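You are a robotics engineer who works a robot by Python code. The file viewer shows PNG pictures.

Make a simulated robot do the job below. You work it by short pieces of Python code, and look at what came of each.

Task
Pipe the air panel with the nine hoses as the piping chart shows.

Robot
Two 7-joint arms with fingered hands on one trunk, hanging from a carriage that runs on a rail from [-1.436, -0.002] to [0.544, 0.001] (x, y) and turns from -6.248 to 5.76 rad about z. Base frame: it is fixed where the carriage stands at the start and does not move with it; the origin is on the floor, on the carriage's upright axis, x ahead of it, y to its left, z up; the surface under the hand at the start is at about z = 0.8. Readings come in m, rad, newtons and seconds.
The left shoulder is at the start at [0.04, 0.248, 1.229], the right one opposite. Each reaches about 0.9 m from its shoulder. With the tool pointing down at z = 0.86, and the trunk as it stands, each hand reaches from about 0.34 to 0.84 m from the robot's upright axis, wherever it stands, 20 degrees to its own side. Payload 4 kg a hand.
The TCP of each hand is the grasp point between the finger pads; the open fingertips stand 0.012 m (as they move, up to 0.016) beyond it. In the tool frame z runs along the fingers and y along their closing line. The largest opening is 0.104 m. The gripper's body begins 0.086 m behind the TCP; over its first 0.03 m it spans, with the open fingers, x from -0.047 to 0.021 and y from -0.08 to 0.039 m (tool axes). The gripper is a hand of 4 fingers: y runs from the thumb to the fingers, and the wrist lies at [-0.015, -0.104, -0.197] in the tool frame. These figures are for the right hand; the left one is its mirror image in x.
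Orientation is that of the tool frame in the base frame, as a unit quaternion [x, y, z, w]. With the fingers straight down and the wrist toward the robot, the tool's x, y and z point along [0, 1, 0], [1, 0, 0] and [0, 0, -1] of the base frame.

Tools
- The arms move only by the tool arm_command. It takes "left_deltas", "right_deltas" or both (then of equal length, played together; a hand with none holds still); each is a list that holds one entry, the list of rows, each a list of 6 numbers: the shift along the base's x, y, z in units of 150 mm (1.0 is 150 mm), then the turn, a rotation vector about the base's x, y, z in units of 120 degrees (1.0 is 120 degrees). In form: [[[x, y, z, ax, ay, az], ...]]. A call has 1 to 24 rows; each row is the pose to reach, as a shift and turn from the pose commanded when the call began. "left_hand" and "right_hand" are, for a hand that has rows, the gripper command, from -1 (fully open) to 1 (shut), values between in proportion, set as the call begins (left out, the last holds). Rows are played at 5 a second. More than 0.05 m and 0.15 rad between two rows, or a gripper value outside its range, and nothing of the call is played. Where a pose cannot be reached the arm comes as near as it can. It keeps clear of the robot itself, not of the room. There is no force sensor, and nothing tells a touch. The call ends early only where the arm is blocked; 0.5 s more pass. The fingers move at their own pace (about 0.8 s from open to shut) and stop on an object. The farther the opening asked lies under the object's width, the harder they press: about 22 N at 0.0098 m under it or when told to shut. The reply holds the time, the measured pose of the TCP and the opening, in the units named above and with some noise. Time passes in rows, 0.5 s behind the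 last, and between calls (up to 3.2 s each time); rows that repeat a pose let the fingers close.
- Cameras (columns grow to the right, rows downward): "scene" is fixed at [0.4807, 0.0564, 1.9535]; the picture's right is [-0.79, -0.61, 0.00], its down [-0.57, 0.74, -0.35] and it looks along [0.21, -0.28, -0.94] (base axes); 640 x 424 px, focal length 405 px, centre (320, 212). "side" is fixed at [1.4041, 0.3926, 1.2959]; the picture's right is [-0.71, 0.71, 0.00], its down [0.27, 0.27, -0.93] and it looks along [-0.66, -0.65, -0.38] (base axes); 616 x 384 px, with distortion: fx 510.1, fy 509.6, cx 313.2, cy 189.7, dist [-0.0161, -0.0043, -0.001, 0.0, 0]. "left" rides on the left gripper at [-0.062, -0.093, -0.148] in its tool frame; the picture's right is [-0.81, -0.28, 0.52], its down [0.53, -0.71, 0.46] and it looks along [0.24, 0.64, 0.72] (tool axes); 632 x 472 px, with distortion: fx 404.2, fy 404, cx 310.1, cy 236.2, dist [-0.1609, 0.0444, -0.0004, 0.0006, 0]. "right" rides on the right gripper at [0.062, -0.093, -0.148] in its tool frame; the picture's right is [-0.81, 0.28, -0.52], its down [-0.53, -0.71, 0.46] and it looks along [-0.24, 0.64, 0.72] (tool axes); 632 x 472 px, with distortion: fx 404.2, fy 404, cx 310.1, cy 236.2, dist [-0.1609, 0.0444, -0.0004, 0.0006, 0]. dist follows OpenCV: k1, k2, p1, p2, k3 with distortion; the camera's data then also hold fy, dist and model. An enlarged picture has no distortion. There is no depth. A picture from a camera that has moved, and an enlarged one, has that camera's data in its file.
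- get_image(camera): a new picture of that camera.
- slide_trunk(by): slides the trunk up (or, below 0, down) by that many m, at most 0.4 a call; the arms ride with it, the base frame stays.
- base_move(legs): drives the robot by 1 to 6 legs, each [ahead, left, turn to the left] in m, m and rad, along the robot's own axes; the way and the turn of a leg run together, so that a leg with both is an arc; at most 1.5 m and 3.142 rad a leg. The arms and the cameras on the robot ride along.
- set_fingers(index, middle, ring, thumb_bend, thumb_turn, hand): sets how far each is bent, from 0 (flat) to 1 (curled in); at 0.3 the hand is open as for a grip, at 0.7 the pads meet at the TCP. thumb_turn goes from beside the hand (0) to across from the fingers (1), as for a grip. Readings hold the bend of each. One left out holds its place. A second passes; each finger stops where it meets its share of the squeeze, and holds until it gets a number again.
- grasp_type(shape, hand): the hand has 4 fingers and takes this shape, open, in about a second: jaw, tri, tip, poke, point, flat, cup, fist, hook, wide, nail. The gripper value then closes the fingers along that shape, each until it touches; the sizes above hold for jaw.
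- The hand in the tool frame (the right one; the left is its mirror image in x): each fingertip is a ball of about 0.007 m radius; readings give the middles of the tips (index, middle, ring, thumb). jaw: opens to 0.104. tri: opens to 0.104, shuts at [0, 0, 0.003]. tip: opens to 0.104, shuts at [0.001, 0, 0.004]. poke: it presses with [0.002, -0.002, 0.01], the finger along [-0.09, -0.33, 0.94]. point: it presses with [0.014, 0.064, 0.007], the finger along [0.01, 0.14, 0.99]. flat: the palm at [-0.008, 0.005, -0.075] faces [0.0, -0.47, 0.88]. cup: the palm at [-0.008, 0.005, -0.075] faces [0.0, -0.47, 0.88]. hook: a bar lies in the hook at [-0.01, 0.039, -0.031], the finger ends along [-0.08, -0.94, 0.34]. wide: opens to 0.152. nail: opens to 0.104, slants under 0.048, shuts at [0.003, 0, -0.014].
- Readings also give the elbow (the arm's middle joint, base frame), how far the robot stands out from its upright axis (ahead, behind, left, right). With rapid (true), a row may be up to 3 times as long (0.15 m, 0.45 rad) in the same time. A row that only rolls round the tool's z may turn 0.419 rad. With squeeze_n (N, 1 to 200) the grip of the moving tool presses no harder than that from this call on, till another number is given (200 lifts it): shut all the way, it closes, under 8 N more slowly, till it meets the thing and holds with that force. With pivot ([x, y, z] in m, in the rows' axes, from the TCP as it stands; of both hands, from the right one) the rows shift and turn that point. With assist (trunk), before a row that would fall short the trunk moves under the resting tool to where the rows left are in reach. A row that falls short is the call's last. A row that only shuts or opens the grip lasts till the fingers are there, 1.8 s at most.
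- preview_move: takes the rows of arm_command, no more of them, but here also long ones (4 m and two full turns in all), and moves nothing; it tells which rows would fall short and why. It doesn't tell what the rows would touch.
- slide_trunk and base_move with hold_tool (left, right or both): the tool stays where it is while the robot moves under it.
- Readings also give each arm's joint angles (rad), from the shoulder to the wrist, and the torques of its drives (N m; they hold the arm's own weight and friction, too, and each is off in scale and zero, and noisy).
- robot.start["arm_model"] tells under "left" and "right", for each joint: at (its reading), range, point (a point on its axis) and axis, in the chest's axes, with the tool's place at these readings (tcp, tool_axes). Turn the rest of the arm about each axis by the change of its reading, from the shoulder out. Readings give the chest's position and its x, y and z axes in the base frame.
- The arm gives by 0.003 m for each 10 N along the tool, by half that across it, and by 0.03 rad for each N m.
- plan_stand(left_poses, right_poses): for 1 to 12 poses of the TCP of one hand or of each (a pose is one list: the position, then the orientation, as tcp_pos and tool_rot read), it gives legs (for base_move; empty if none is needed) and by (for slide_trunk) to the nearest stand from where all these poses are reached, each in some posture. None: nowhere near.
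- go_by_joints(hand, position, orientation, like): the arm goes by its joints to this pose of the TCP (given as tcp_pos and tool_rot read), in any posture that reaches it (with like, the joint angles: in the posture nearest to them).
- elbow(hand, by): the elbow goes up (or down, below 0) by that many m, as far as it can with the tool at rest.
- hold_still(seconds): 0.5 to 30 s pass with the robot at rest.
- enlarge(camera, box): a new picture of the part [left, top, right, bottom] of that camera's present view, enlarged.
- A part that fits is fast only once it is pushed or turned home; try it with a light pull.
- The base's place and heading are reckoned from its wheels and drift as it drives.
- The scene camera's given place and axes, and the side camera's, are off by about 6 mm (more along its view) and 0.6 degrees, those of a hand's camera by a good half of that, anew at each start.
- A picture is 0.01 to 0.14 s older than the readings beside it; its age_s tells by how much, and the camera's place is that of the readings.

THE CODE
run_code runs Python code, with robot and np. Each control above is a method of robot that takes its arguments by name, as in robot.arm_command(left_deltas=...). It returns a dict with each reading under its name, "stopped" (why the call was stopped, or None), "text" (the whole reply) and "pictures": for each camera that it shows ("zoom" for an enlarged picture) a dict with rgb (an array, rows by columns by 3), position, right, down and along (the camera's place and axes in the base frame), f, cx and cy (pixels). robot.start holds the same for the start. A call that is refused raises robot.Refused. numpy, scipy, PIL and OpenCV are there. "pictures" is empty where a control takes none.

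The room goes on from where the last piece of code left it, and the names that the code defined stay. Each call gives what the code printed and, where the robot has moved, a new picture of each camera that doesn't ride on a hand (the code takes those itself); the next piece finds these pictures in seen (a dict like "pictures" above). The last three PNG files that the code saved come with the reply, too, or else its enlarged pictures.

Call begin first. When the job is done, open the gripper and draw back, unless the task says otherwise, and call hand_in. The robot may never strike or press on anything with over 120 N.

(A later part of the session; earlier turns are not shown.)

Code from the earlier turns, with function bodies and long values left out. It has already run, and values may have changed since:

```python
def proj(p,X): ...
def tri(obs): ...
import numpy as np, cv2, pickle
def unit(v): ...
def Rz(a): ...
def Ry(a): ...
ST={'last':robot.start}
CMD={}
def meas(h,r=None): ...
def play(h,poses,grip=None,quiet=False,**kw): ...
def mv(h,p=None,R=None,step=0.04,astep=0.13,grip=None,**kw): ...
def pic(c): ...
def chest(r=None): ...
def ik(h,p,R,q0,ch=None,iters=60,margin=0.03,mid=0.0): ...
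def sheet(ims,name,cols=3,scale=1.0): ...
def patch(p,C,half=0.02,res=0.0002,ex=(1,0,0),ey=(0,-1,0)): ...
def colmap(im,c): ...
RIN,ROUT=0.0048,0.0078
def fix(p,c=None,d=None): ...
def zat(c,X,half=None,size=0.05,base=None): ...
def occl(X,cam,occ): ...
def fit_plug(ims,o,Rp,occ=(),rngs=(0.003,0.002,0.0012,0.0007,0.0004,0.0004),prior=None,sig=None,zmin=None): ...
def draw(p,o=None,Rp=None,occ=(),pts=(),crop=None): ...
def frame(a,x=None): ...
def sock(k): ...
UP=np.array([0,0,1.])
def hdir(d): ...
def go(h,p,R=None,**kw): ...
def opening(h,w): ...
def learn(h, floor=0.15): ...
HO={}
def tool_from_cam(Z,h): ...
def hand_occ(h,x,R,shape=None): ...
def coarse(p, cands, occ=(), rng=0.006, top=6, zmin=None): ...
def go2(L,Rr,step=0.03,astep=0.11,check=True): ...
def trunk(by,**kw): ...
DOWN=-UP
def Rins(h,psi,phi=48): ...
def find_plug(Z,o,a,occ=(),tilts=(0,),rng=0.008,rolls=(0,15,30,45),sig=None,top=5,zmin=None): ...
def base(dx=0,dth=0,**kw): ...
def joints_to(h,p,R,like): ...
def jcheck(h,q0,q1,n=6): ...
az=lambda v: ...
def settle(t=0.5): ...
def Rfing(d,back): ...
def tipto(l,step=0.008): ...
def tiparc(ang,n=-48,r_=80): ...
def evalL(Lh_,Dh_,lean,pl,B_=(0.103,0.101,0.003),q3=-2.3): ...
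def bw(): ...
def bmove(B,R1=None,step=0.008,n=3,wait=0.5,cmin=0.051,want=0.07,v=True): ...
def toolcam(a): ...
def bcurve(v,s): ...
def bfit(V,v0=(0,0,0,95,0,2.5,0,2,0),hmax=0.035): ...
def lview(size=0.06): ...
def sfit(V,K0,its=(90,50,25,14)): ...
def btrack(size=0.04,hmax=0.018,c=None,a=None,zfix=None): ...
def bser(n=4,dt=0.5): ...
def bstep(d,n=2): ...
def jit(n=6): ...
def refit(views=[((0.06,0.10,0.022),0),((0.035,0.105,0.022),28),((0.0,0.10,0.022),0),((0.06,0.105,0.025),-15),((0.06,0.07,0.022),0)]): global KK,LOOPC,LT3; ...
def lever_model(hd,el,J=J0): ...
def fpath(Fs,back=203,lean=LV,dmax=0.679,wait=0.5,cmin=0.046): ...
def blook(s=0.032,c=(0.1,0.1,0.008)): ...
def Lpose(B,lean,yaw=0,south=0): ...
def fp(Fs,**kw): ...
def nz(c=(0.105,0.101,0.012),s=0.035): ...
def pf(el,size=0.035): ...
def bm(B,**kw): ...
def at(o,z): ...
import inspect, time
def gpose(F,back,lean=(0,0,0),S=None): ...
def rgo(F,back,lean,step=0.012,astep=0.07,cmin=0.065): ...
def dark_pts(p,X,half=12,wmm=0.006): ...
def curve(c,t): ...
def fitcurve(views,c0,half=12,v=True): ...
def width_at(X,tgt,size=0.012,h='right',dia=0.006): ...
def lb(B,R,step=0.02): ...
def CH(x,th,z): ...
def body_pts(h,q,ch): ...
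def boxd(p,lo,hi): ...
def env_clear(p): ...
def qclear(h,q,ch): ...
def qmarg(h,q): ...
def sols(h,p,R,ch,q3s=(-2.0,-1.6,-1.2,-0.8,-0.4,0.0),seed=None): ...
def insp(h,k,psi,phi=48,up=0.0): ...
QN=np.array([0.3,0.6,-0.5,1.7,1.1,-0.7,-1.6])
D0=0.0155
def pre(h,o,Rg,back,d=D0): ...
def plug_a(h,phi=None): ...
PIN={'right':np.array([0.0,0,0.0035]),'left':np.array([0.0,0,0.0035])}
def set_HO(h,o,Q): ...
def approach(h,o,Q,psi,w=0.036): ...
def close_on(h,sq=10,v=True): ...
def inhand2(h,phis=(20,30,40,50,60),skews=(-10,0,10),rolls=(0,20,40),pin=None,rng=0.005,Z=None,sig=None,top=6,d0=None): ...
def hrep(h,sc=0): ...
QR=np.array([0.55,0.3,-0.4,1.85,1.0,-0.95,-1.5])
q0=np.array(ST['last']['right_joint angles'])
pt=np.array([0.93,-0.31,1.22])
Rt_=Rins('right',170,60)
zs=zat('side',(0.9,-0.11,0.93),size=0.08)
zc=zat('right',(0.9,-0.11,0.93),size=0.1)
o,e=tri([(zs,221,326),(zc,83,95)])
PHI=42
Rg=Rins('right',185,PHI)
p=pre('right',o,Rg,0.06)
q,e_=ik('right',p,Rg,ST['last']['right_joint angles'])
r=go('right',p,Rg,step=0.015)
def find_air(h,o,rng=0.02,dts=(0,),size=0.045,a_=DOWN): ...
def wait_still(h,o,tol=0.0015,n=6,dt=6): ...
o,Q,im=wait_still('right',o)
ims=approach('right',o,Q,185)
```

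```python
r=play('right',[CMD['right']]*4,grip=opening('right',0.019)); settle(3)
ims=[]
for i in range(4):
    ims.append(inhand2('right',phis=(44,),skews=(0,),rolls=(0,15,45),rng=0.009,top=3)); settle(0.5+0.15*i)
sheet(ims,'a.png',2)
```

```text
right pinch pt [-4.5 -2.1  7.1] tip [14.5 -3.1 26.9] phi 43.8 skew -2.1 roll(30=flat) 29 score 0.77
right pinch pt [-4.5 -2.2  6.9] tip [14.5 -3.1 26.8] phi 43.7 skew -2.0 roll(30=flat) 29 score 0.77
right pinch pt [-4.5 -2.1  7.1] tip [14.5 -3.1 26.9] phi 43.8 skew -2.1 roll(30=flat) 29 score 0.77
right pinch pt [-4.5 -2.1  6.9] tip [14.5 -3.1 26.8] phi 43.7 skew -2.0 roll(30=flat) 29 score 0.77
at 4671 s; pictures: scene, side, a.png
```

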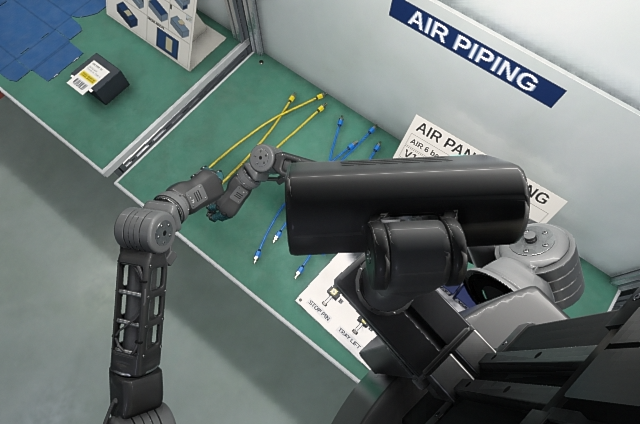

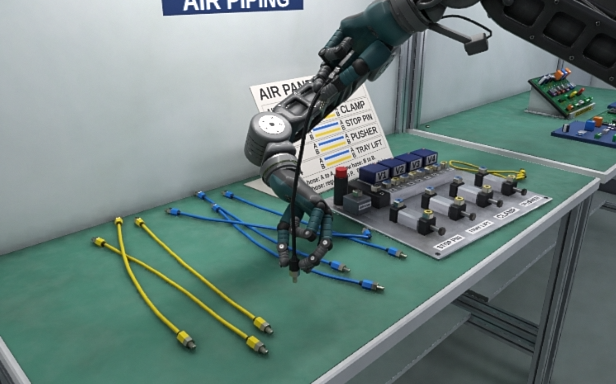

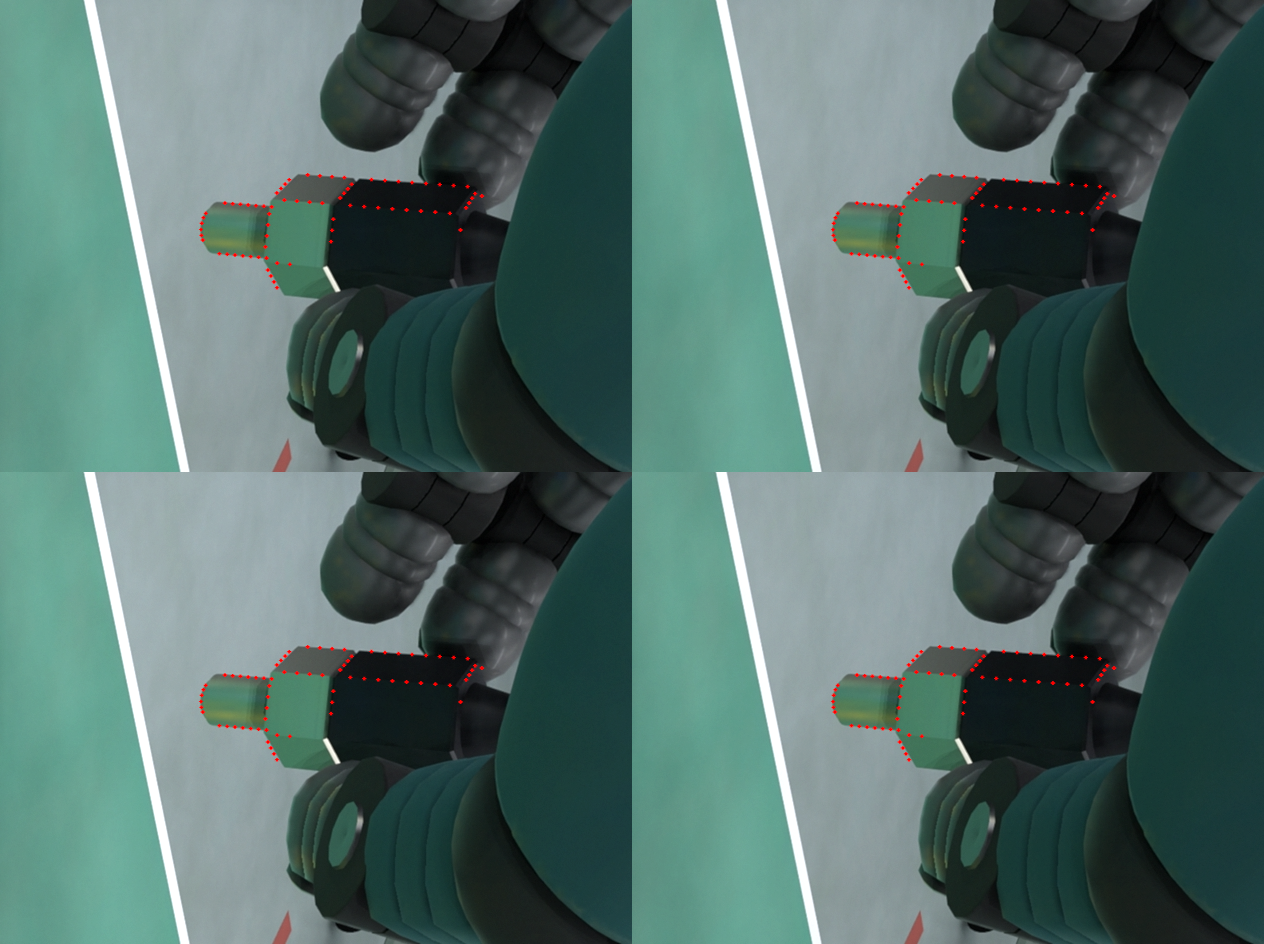

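```python
def centre2(h,n=3,tol=0.0009,w=0.024):
    for i in range(n):
        ot,Rt=HO[h]; d=ot-Rt[:,2]*D0-PIN[h]
        if np.linalg.norm(d*[1,0.5,1])<tol and i>0: break
        mv(h,CMD[h][0]+CMD[h][1]@d,step=0.003,grip=opening(h,w)); settle(1.0)
        im=inhand2(h,phis=(PHI+2,),skews=(0,),rolls=(0,15,45),rng=0.006,top=3)
    return im
im0=centre2('right')
ot,Rt=HO['right']; d=ot-Rt[:,2]*D0-PIN['right']; print(d)
ims=[im0]
if np.linalg.norm(d*[1,0.4,1])<0.0016:
    close_on('right',12); ims.append(inhand2('right'))
ims.append(inhand2('left',phis=(28,35),skews=(-10,),rolls=(0,15,30,45)))
sheet(ims,'a.png',2)
```

```text
right pinch pt [-4.8 -2.7  7.5] tip [13.1 -3.3 28.4] phi 40.5 skew -1.1 roll(30=flat) 31 score 0.72
right pinch pt [-7.  -4.2  5.4] tip [10.7 -5.7 26.3] phi 40.2 skew -3.1 roll(30=flat) 29 score 0.81
right pinch pt [-4.4 -2.6  4.9] tip [13.8 -2.5 25.5] phi 41.5 skew 0.0 roll(30=flat) 31 score 0.16
[-0.0044 -0.0026  0.0014]
left pinch pt [-2.1  2.5  1.9] tip [-14.3  -1.8  26.1] phi 26.6 skew -9.2 roll(30=flat) 11 score 0.69
at 4677 s; pictures: scene, side, a.png
```

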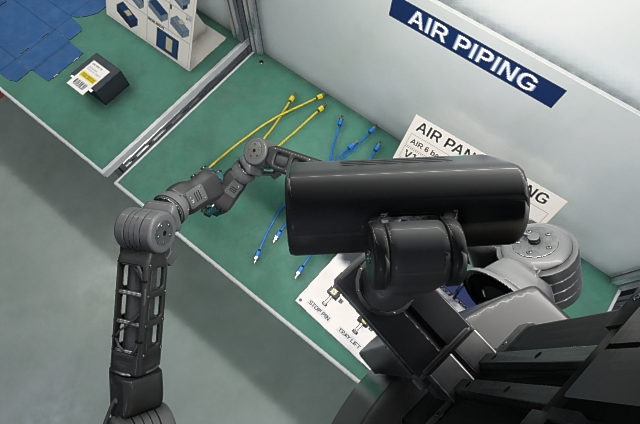

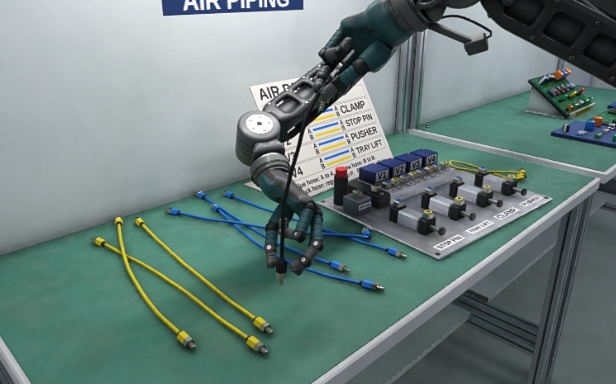

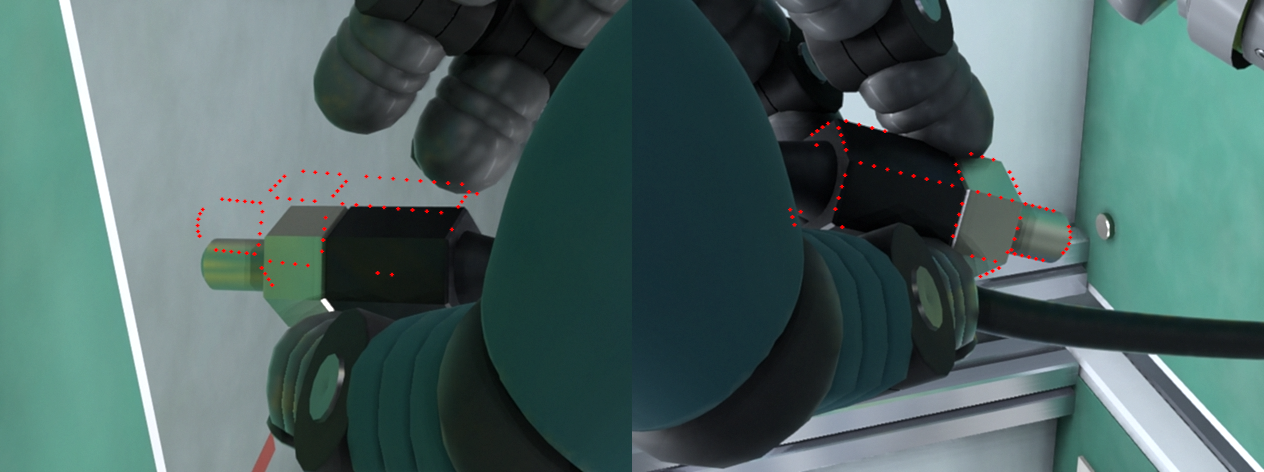

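```python
PHI=52
x,R=CMD['right']; out_=hdir(205)
Rg=Rins('right',203,PHI); o=np.array([0.950,-0.096,0.8873])
mv('right',x+out_*0.02+UP*0.003,R,step=0.003,grip=opening('right',0.03))
mv('right',pre('right',o,Rg,0.0)+out_*0.012,Rg,step=0.003,astep=0.04); settle(3)
o,Q,s,im0=find_air('right',o,rng=0.012)
mv('right',pre('right',o,Rg,0.0),Rg,step=0.003); settle(1)
r=play('right',[CMD['right']]*4,grip=opening('right',0.021)); settle(2)
im1=inhand2('right',phis=(PHI,),skews=(0,),rolls=(0,15,45),rng=0.009,top=3)
im2=centre2('right',n=2)
sheet([im0,im1,im2,zat('side',CMD['right'][0]+UP*0.03,size=0.07)['rgb']],'a.png',2)
```

```text
air [ 0.9469 -0.1     0.8897] moved [-3.1 -4.   2.4] [-0.    0.06 -1.  ] score 0.9 corner az 22
right pinch pt [-2.3 -4.9  4.4] tip [19.2 -3.7 21.6] phi 51.2 skew 2.6 roll(30=flat) 30 score 0.89
right pinch pt [0.  0.9 4.3] tip [21.5  2.  21.4] phi 51.6 skew 2.1 roll(30=flat) 30 score 0.77
right pinch pt [ 0.2 -0.1  3.6] tip [21.7  1.  20.7] phi 51.4 skew 2.2 roll(30=flat) 30 score 0.74
at 4693 s; pictures: scene, side, a.png
```

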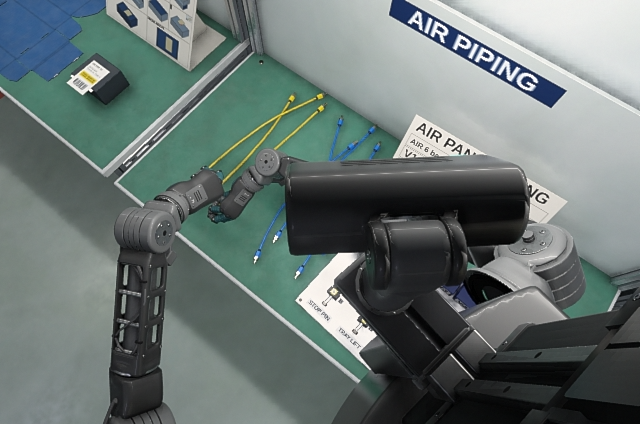

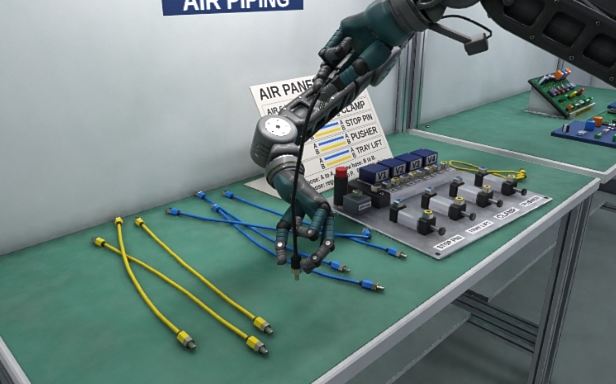

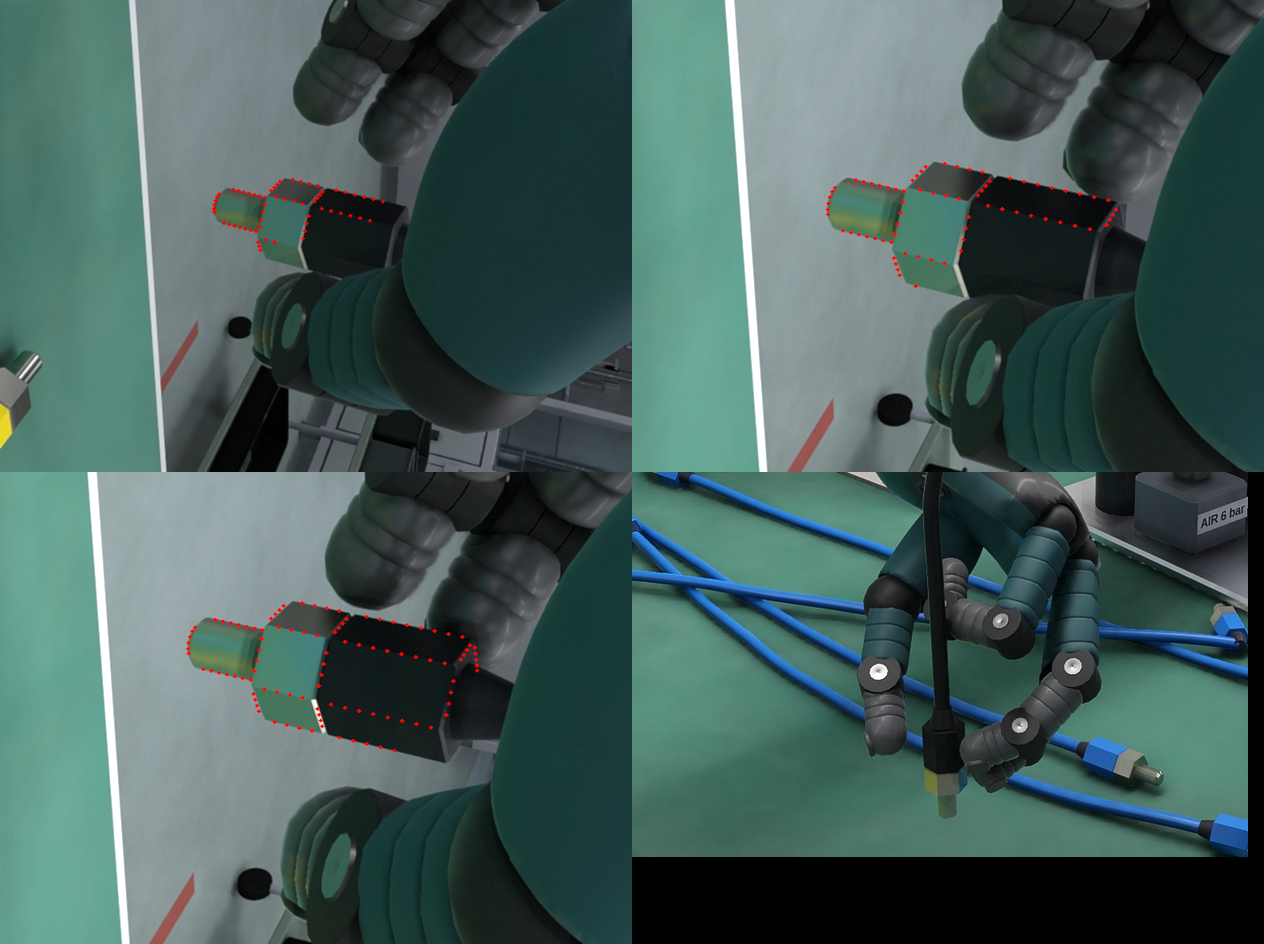

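```python
close_on('right',12); ims=[inhand2('right')]
ims.append(inhand2('left',phis=(20,28),skews=(-10,),rolls=(0,15,30,45)))
sheet(ims,'a.png',2)
for k,h,psis in (('REG','left',(100,120,140)),('P','right',(170,185))):
    for x in (0.0,0.08):
        for psi in psis:
            S_=sols(h,*insp(h,k,psi,30 if h=='left' else 40),CH(x,-12,1.38),q3s=(-1.2,-0.5))
            S_.sort(key=lambda s:-min(s[0],0.5)-4*min(s[1],0.03))
            print(k,x,psi,[(round(m,2),round(float(c),3),np.round(q,1).tolist()) for m,c,q in S_[:2]])
```

```text
0.0098 [[0.0092, 0.011, 0.0037], [-0.0095, 0.011, 0.0043], [-0.0252, -0.0058, -0.0633], [-0.0004, -0.0133, 0.0025]]
opening 0.0105 [[0.0092, 0.011, 0.0037], [-0.0091, 0.0096, 0.0026], [-0.0244, -0.0033, -0.064], [-0.0011, -0.0119, 0.0013]]
right pinch pt [-0.8 -2.4  4. ] tip [17.5 -4.4 24.4] phi 41.8 skew -4.2 roll(30=flat) 41 score 0.68
left pinch pt [-2.2  2.4  1.7] tip [-14.4  -1.9  26. ] phi 26.8 skew -9.1 roll(30=flat) 11 score 0.7
REG 0.0 100 []
REG 0.0 120 []
REG 0.0 140 []
REG 0.08 100 []
REG 0.08 120 []
REG 0.08 140 [(0.3, 0.091, [0.9, -0.1, -1.5, 0.8, 1.7, -0.6, -1.8]), (0.3, 0.091, [1.0, -0.1, -1.7, 0.8, 2.0, -0.5, -1.8])]
P 0.0 170 [(0.6, 0.048, [1.1, 0.8, -2.0, 1.5, 0.6, 0.1, -0.4]), (1.0, 0.048, [0.3, 0.7, -0.7, 1.5, 1.3, -0.6, -1.8])]
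P 0.0 185 [(0.79, 0.05, [0.5, 0.8, -1.0, 1.4, 1.9, -0.6, -2.2]), (0.68, 0.05, [0.7, 0.8, -1.3, 1.4, 2.1, -0.5, -2.3])]
P 0.08 170 [(0.76, 0.048, [0.9, 1.0, -1.7, 1.8, 0.3, -0.0, -0.3]), (0.76, 0.048, [0.8, 1.0, -1.6, 1.8, 0.8, -0.0, -0.8])]
P 0.08 185 [(0.73, 0.05, [0.5, 1.0, -1.2, 1.6, 2.0, -0.4, -2.3]), (0.85, 0.05, [0.2, 0.9, -0.8, 1.6, 1.7, -0.6, -2.2])]
at 4698 s; pictures: scene, side, a.png
```

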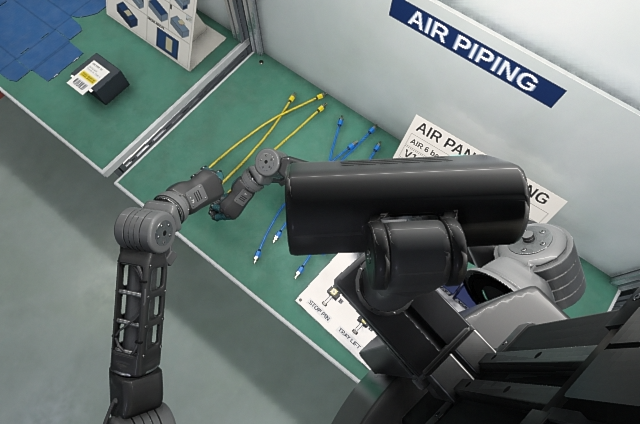

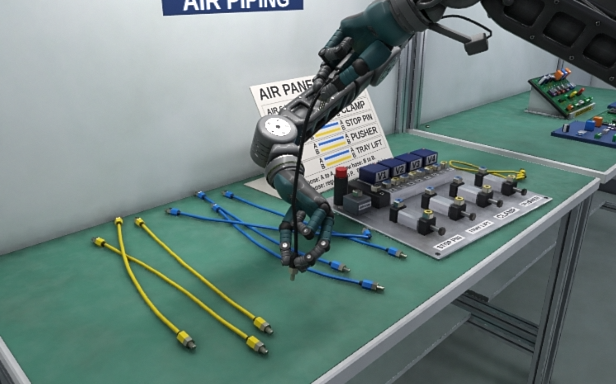

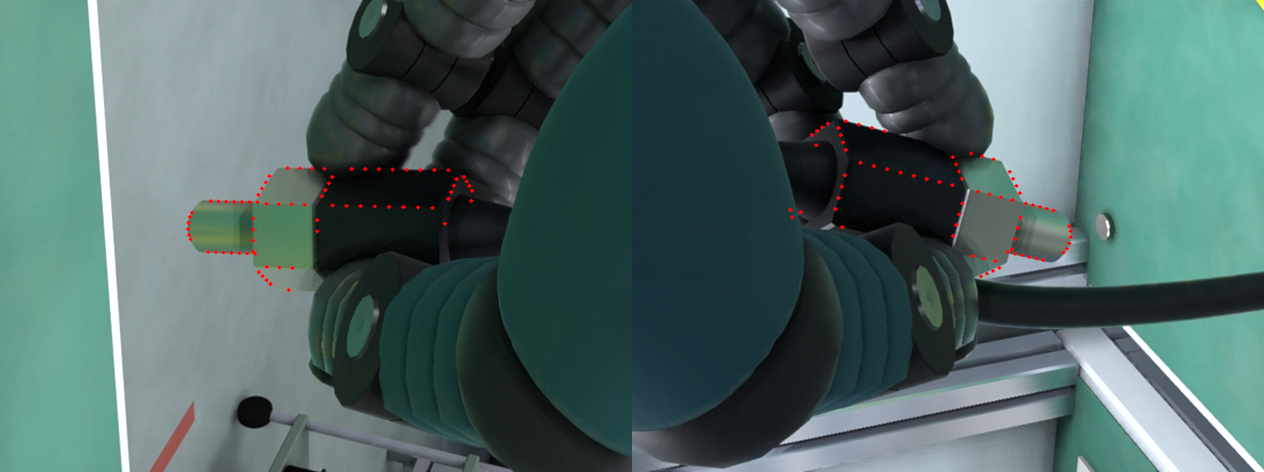

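```python
def Rhold(h,psi,ax=DOWN):
    a=HO[h][1][:,2]; A=frame(a,np.array([0,0,-1.])); B=frame(ax,hdir(psi)); return B@A.T
def hold_pose(h,face,psi,ax=DOWN):
    R=Rhold(h,psi,ax); return np.array(face,float)-R@HO[h][0],R
def face(h,cmd=True):
    x,R=CMD[h] if cmd else meas(h); return x+R@HO[h][0]
def best_q(h,pose,ch,seed=None):
    q,e=ik(h,*pose,QN if seed is None else seed,ch=ch); return np.round(q,2).tolist(),round(e,4),round(qmarg(h,q),2),round(float(qclear(h,q,ch)),3)
for x,th,z in ((0.1,-20,1.32),(0.15,-25,1.32),(0.1,-30,1.30),(0.15,-35,1.32)):
    ch=CH(x,th,z); print(x,th,z,'R REG',best_q('right',hold_pose('right',sock('REG'),175),ch),'L P',best_q('left',hold_pose('left',sock('P'),135),ch))
print(np.round(face('left'),3),np.round(face('right'),3))
r=go2(hold_pose('left',(0.93,-0.06,1.12),145),hold_pose('right',(0.94,-0.17,0.93),190),step=0.012,astep=0.06)
im0=zat('side',(0.93,-0.15,1.05),size=0.18)['rgb']
r=go2(hold_pose('left',(0.93,-0.085,1.03),140),hold_pose('right',(0.93,-0.25,0.97),180),step=0.012,astep=0.06); settle(1)
print(r['left_joint angles'],r['right_joint angles'])
sheet([im0,zat('side',(0.93,-0.15,1.05),size=0.18)['rgb']],'a.png',2)
```

```text
0.1 -20 1.32 R REG ([0.23, 0.6, -0.57, 1.68, 1.3, -0.75, -1.76], np.float64(0.0), 0.84, 0.041) L P ([0.36, 0.07, -0.8, 1.48, 0.76, -0.87, -1.18], np.float64(0.0001), 0.47, 0.077)
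0.15 -25 1.32 R REG ([0.19, 0.62, -0.6, 1.76, 1.3, -0.76, -1.77], np.float64(0.0), 0.75, 0.041) L P ([0.21, 0.12, -0.78, 1.67, 0.6, -0.88, -1.04], np.float64(0.0), 0.52, 0.077)
0.1 -30 1.3 R REG ([0.41, 0.44, -0.7, 1.56, 1.28, -0.86, -1.79], np.float64(0.0001), 0.84, 0.041) L P ([0.27, 0.22, -0.69, 1.69, 0.69, -0.9, -1.03], np.float64(0.0001), 0.62, 0.077)
0.15 -35 1.32 R REG ([0.35, 0.44, -0.74, 1.61, 1.3, -0.86, -1.85], np.float64(0.0), 0.85, 0.041) L P ([0.1, 0.24, -0.66, 1.81, 0.54, -0.86, -0.95], np.float64(0.0001), 0.64, 0.077)
[ 0.904 -0.092  1.143] [ 0.956 -0.104  0.891]
[0.726, 0.367, -0.677, 1.361, 1.347, -1.107, -1.447] [0.649, 0.571, -0.81, 1.381, 1.456, -0.717, -1.696]
at 4703 s; pictures: scene, side, a.png
```

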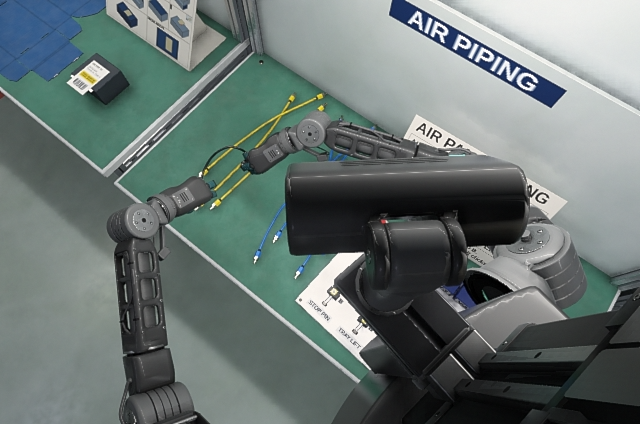

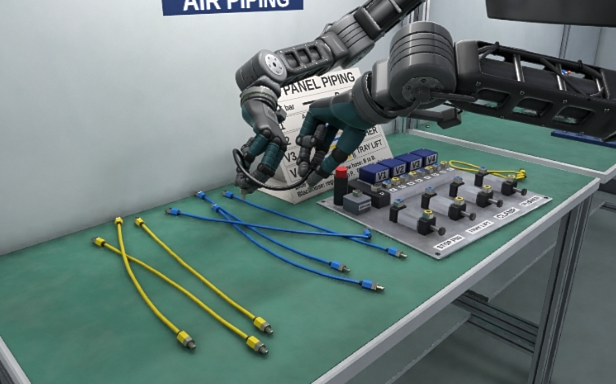

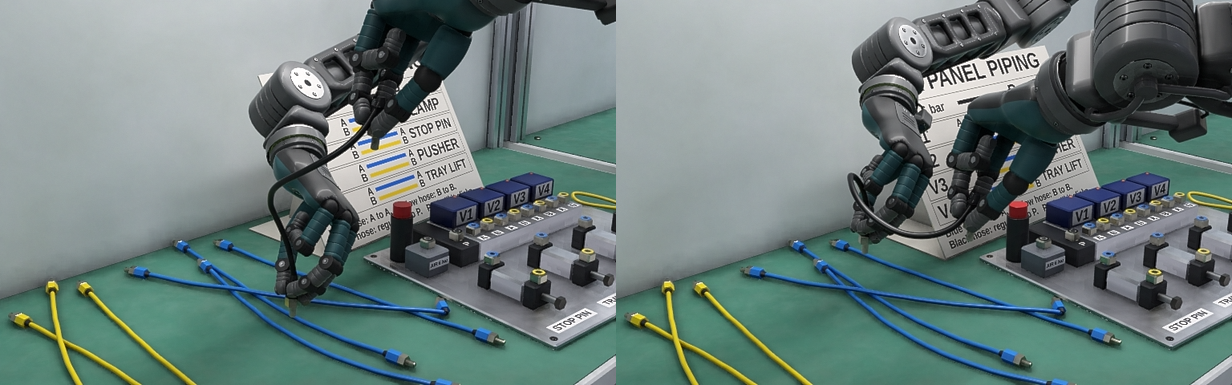

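```python
def qc():
    return [round(float(qclear(h,np.array(ST['last'][h+'_joint angles']),chest())),3) for h in ('left','right')]
r=go2(hold_pose('left',(0.87,-0.035,1.08),150),hold_pose('right',(0.87,-0.20,1.04),188),step=0.015,astep=0.06); print(qc())
r=base(dx=-0.2,dth=-13); print(r['robot x, y, heading'],np.round(face('left'),3),np.round(face('right'),3),qc())
trunk(-0.06); print(qc())
S=sock('REG')
r=go2(hold_pose('left',S+[0.0,0.165,0.13],140),hold_pose('right',S+[0,0,0.07],178),step=0.015,astep=0.06); settle(1); learn('left'); learn('right')
print(r['left_joint angles'],r['right_joint angles'],qc())
im=inhand2('right',phis=(34,42),skews=(-4,),rolls=(0,15,30,45))
Z=zat('right',S,size=0.025)
sheet([im,draw(Z,pts=[S]),pic('right')['rgb'],zat('side',S+UP*0.05,size=0.1)['rgb']],'a.png',2)
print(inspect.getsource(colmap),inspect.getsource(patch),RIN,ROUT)
```

```text
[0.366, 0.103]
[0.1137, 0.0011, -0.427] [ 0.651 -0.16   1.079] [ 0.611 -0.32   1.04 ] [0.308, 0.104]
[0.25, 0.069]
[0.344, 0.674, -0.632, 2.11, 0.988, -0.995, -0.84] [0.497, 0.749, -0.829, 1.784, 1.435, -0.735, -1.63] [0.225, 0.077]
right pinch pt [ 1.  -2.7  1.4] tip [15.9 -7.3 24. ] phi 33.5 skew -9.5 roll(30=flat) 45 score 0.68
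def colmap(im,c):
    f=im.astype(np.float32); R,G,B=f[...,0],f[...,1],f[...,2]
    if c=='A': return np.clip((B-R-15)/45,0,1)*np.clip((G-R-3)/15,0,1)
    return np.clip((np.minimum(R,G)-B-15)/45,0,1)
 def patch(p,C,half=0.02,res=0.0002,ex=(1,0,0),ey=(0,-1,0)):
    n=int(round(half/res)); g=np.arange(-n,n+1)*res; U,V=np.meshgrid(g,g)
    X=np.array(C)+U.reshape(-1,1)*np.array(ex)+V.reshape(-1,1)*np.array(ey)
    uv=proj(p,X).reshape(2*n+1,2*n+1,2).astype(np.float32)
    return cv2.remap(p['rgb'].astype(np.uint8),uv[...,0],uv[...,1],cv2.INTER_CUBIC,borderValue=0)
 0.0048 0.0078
at 4714 s; pictures: scene, side, a.png
```

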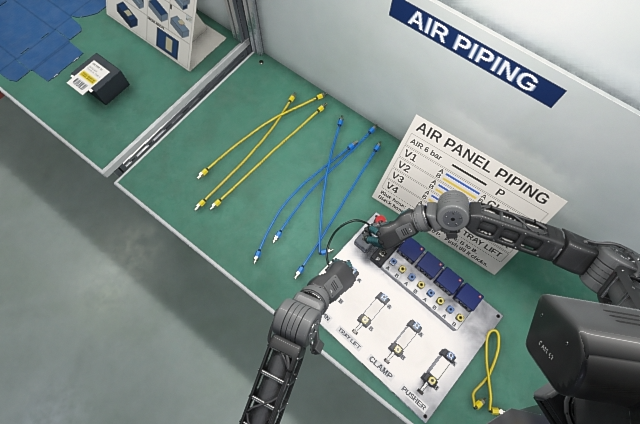

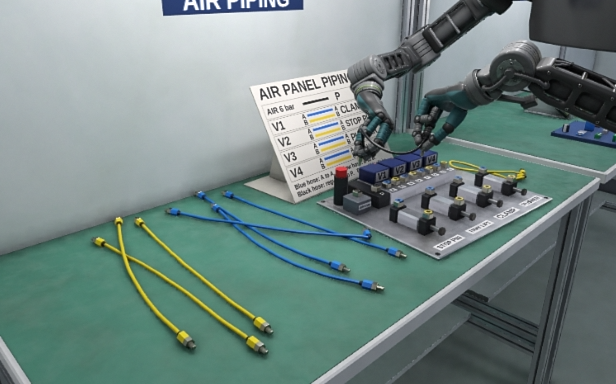

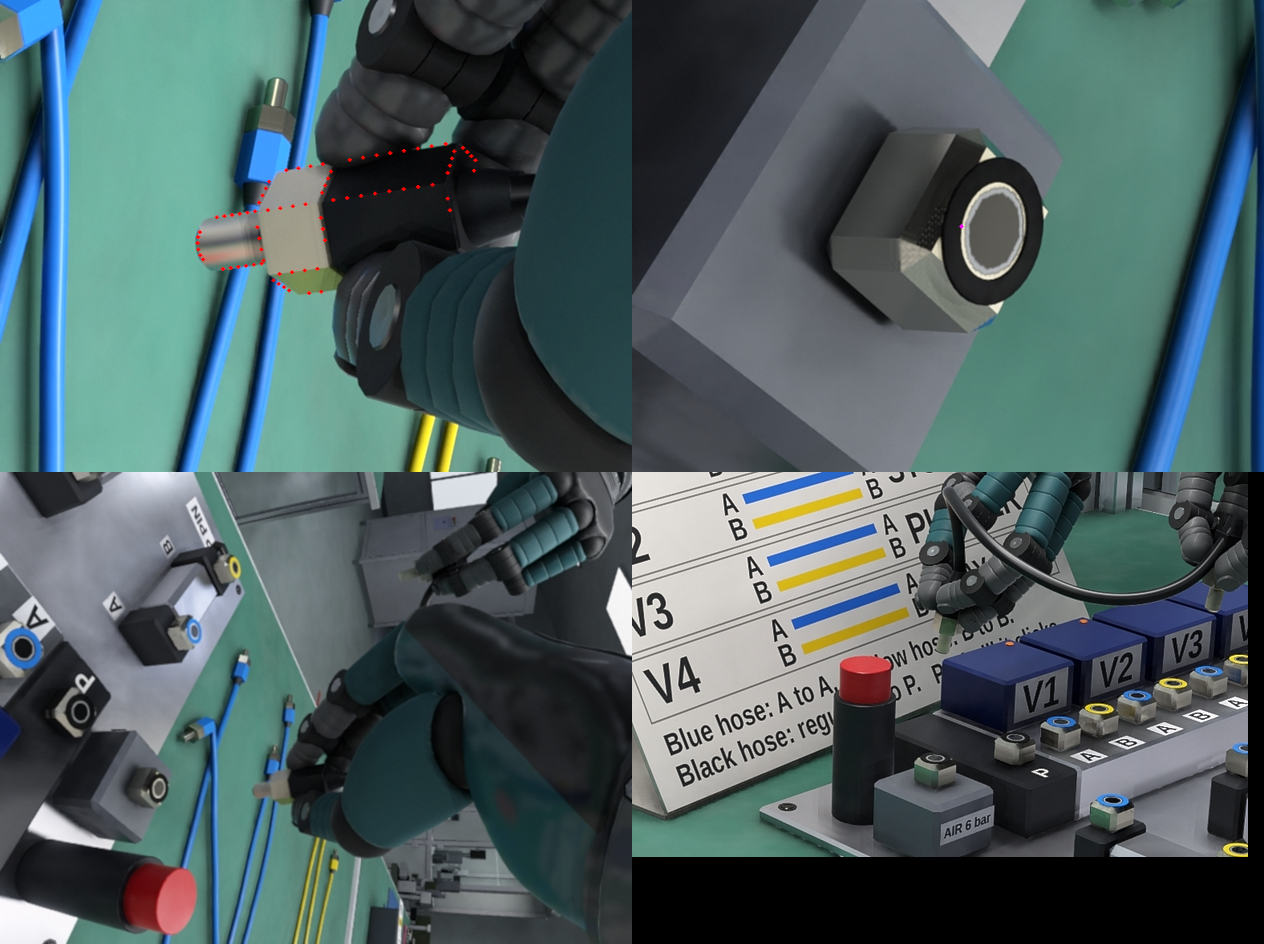

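```python
Zl=zat('left',S+UP*0.02,size=0.05); Zs=zat('side',S+UP*0.02,size=0.03)
Z2=zat('right',sock('V1A'),size=0.02)
im=patch(Z,S+[0.003,0.002,0],0.016,0.00007); im2=patch(Z2,sock('V1A')+[0.003,0.002,0],0.016,0.00007)
sheet([draw(Zl,pts=[S]),draw(Zs,pts=[S]),im,im2],'a.png',2)
```

```text
at 4714 s; pictures: a.png
```

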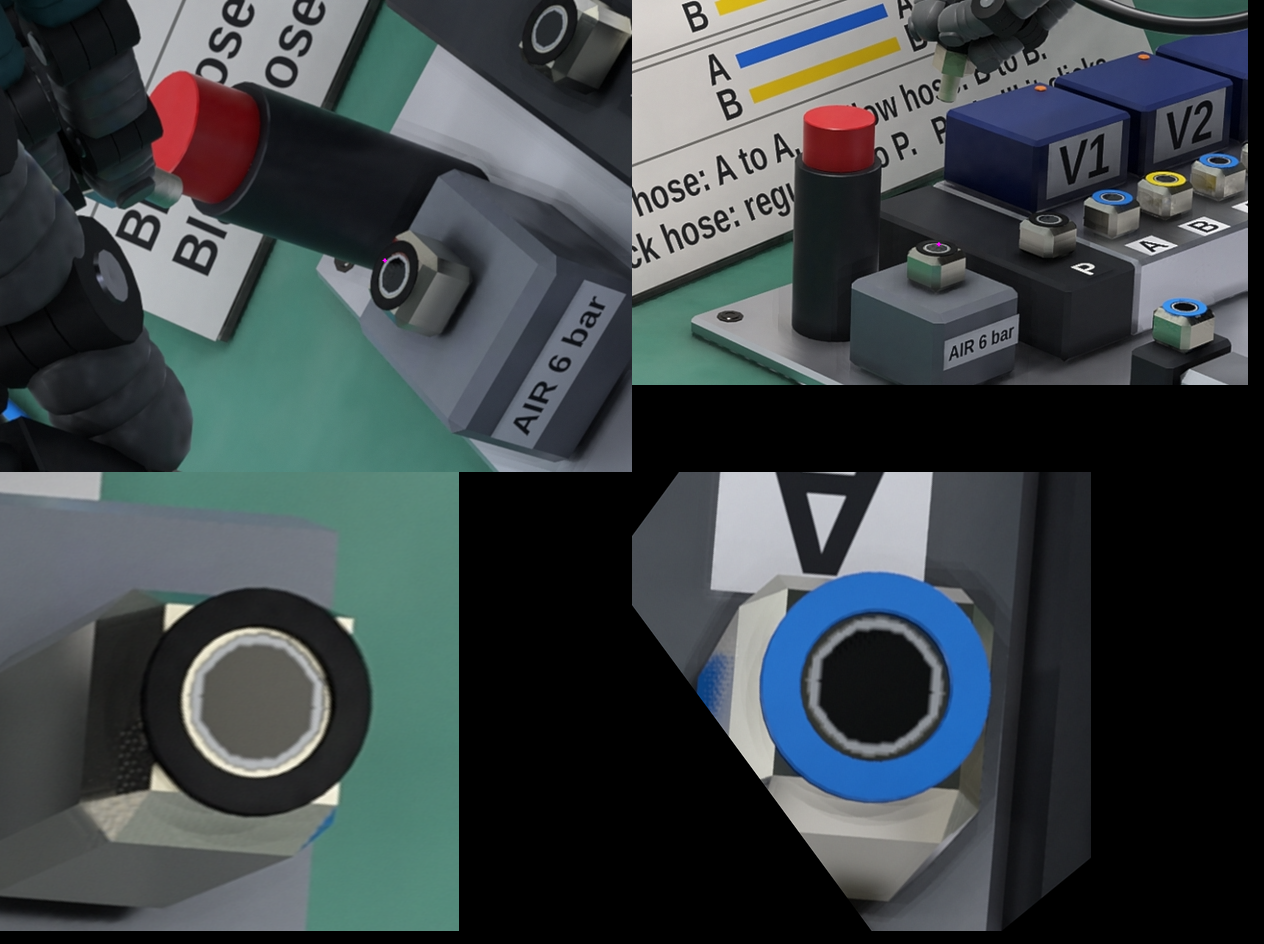

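```python
RO,RI=0.0080,0.0052
def ring2(p,C,search=0.009,occ=(),res=0.0001):
    half=search+0.0105; im=patch(p,C,half,res); f=cv2.GaussianBlur(im.astype(np.float32),(0,0),1.5); f=np.sqrt(f+4)*12
    gx=cv2.Sobel(f,cv2.CV_32F,1,0,ksize=3)/4; gy=cv2.Sobel(f,cv2.CV_32F,0,1,ksize=3)/4; n0=(im.shape[0]-1)//2; m=int(search/res)
    A=np.radians(np.arange(0,360,7.5)); acc=np.zeros((2*m+1,2*m+1),np.float32); vis=occl(np.array(C)+np.c_[np.cos(A),-np.sin(A),0*A]*RO,p['position'],occ) if len(occ) else np.ones(len(A),bool)
    for a_,v_ in zip(A,vis):
        if not v_: continue
        g=np.linalg.norm(gx*np.cos(a_)+gy*np.sin(a_),axis=2); g2=np.linalg.norm(-gx*np.sin(a_)+gy*np.cos(a_),axis=2)
        g=cv2.GaussianBlur(cv2.dilate(np.clip((g-0.8*g2-1.5)/7,0,1),np.ones((5,5),np.uint8)),(0,0),2)
        for r_,w_ in ((RO,1),(RI,0.8)):
            du,dv=int(round(r_*np.cos(a_)/res)),int(round(r_*np.sin(a_)/res)); acc+=w_*g[n0+dv-m:n0+dv+m+1,n0+du-m:n0+du+m+1]
    j,i=np.unravel_index(acc.argmax(),acc.shape); c=np.array([n0+i-m,n0+j-m],float); sc=float(acc.max()/(1.8*max(8,vis.sum()))); k=1.0
    for rng in (6,4):
        rows=[];rhs=[];W=[]
        for a_,v_ in zip(A,vis):
            if not v_: continue
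            u=np.array([np.cos(a_),np.sin(a_)])
            for r_,w_ in ((RO,1),(RI,0.5)):
                ss=r_/res*k+np.arange(-rng-1,rng+1.01,0.5); q=(c+ss[:,None]*u).astype(np.float32); v=cv2.remap(f,q[None,:,0],q[None,:,1],cv2.INTER_LINEAR)[0]; g=np.linalg.norm(v[4:]-v[:-4],axis=1); jj=g.argmax()
                if 0<jj<len(g)-1: rows.append([u[0],u[1],r_/res]); rhs.append(ss[jj+2]); W.append(w_*np.clip((g[jj]-3)/10,0,1))
        if len(rows)<10: break
        rows,rhs,W=np.array(rows),np.array(rhs),np.array(W); x=np.array([0,0,k])
        for it in range(5):
            w=np.sqrt(W/(1+((rows@x-rhs)/1.2)**2)); x=np.linalg.lstsq(np.vstack([rows*w[:,None],[0,0,40]]),np.r_[rhs*w,40],rcond=None)[0]
        c+=x[:2]; k=x[2]
    X=np.array(C)+np.array([(c[0]-n0)*res,-(c[1]-n0)*res,0]); im=im.copy()
    for r_ in (RO,RI): cv2.circle(im,(int(c[0]*16),int(c[1]*16)),int(r_*k/res*16),(255,0,0),1,cv2.LINE_AA,4)
    return X,sc,k,im
ims=[]
for nm,Z_,C_ in (('right',Z,S),('left',Zl,S),('side',Zs,S),('leftP',Zl,sock('P')),('V1A',Z2,sock('V1A'))):
    X,sc,k,im=ring2(Z_,C_); print(nm,np.round((X-C_)*1000,1),round(sc,2),round(k,3),'dist',round(np.linalg.norm(X-Z_['position']),3)); ims.append(im)
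sheet(ims,'a.png',3)
```

```text
right [4.8 1.9 0. ] 1.0 1.005 dist 0.231
left [1.4 5.3 0. ] 0.92 0.977 dist 0.394
side [3.6 2.  0. ] 0.82 1.0 dist 1.161
leftP [1.7 4.5 0. ] 0.88 0.996 dist 0.387
V1A [4. 3. 0.] 1.0 1.009 dist 0.185
at 4714 s; pictures: a.png
```

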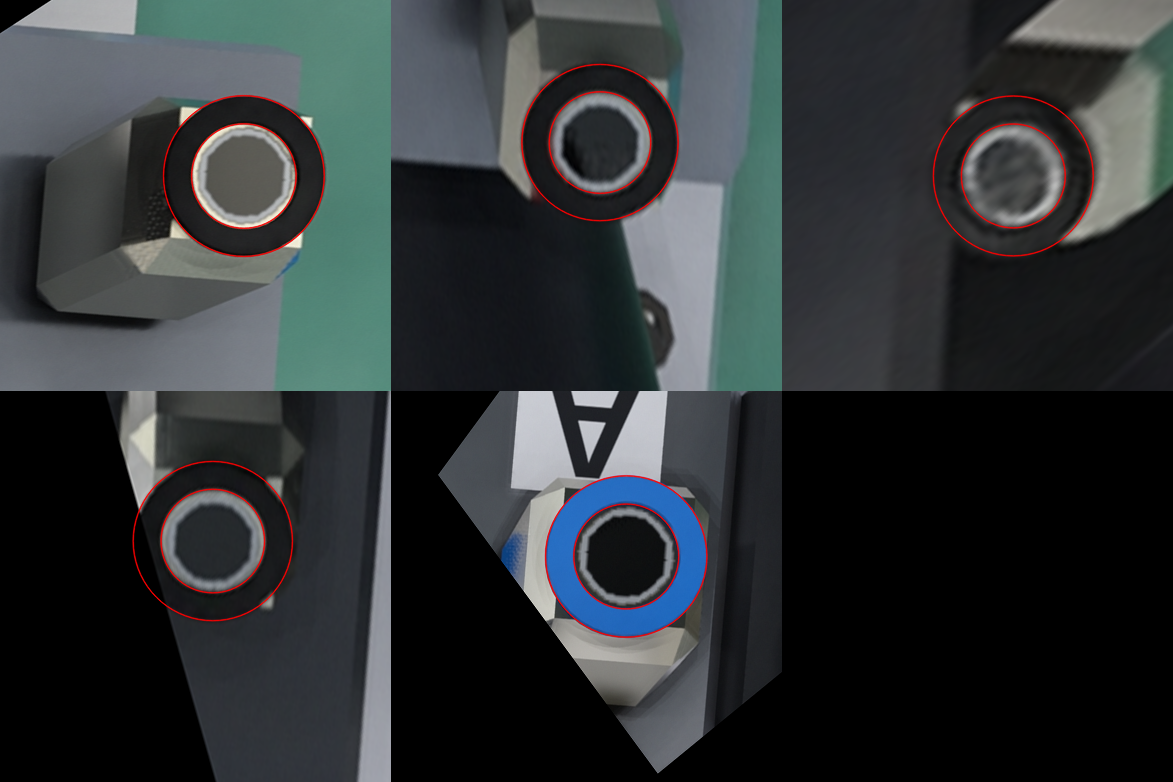

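```python
def finger_occ(h):
    x,R=meas(h); return hand_occ(h,x,R)+[(x+R@np.array(t),0.0085) for t in ST['last'][h+'_fingertips']]+[(x+R@(np.array(ST['last'][h+'_fingertips'][1])+[0,0.010,-0.012]),0.009)]
def relmeas(h,S0,cams=None,size=0.022,own=None,v=True):
    # returns tip minus socket (base axes), from the own camera alone and from all cameras
    other='left' if h=='right' else 'right'; cams=['side',other] if cams is None else cams
    ot,Rt=HO[h]; ph=np.degrees(np.arctan2(abs(Rt[0,2]),Rt[2,2])); x,R=CMD[h]
    Z=zat(h,(x+R@ot)*0.65+S0*0.35,size=0.028); x,R=tool_from_cam(Z,h); occ=hand_occ(h,x,R)
    C=[]
    for dy in (0,-5,5):
        for dr in (0,-10,10): Q=Ry(dy)@Rt@Rz(dr); C.append((x+R@(ot-Rt[:,2]*D0+Q[:,2]*D0),R@Q))
    zm=S0[2]+0.0015
    F=[fit_plug([Z],o,Q,occ,rngs=(0.0015,0.001,0.0007,0.0004,0.0004),sig=[0.002]*3+[0.2]*3,zmin=zm) for s,o,Q in coarse(Z,C,occ,0.004,4,zm)]
    o,Q,s=max(F,key=lambda r:r[2]); HO[h]=(R.T@(o-x),R.T@Q); T=o+Q[:,2]*0.012
    if v: hrep(h,s)
    pocc=[(o+Q[:,2]*t,r_) for t,r_ in ((0.009,0.0038),(0.005,0.0038),(0.001,0.0038),(-0.005,0.008))]
    S1,sc,k,im=ring2(Z,S0,0.006,pocc); d0=T-S1
    ims=[draw(Z,o,Q,occ,pts=[S1])]; obs=[(Z,S1,T,1.0)]
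    if v: print(' own d',np.round(d0*1000,1),'ring',round(sc,2),round(k,3),'tilt',np.round(np.degrees(Q[:2,2]),1))
    for c in cams:
        b=fix(pic(c),c); uv=proj(b,S0)
        if not(20<uv[0]<b['rgb'].shape[1]-20 and 20<uv[1]<b['rgb'].shape[0]-20) or (S0-b['position'])@b['along']<0.05: continue
        Zc=zat(c,S0+UP*0.012,size=0.03,base=b); Sc,sc,k,im=ring2(Zc,S0,0.010); sh=Sc-S1
        oc=[(p_+sh,r_) for p_,r_ in finger_occ(h)]
        cs=coarse(Zc,[(o+sh,Q)],oc,0.005,1,Sc[2]+0.002)
        if not cs: ims.append(draw(Zc,pts=[Sc])); continue
        o2,Q2,s2=fit_plug([Zc],cs[0][1],Q,oc,rngs=(0.001,0.0007,0.0005),sig=[0.001]*3+[0.01]*3,zmin=Sc[2]+0.002); T2=o2+Q2[:,2]*0.012
        ok=sc>0.55 and s2>0.3
        if v: print(' ',c,'d',np.round((T2-Sc)*1000,1),'ring',round(sc,2),'plug',round(s2,2),'' if ok else 'NOT USED')
        ims.append(draw(Zc,o2,Q2,oc,pts=[Sc]))
        if ok: obs.append((Zc,Sc,T2,0.7))
    A=np.eye(3)*0.02; b=d0*0.02
    for Zc,Sc,T2,w in obs:
        u=unit(T2-Zc['position']); M=(np.eye(3)-np.outer(u,u))*w; A+=M; b=b+M@(T2-Sc)
    d=np.linalg.solve(A,b)
    if v: print(' fused d',np.round(d*1000,1),'n',len(obs))
    return d,d0,S1,Q,ims
S=sock('REG')+[0.0045,0.002,0]
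r=go('right',*hold_pose('right',S+UP*0.019,178),step=0.008,astep=0.05); settle(0.8); print(qc())
d,d0,S1,Q,ims=relmeas('right',S)
sheet(ims,'a.png',2)
```

```text
[0.225, 0.069]
right pinch pt [ 0.8 -2.4  1.9] tip [16.4 -7.7 23.9] phi 35.3 skew -11.1 roll(30=flat) 45 score 0.74
 own d [1.7 3.1 5.9] ring 0.99 0.993 tilt [-2.1 -0.7]
  side d [2.2 3.3 5.8] ring 0.83 plug 0.62 
  left d [2.2 3.6 5.7] ring 0.85 plug 0.77 
 fused d [2.2 3.3 5.6] n 3
at 4717 s; pictures: scene, side, a.png
```

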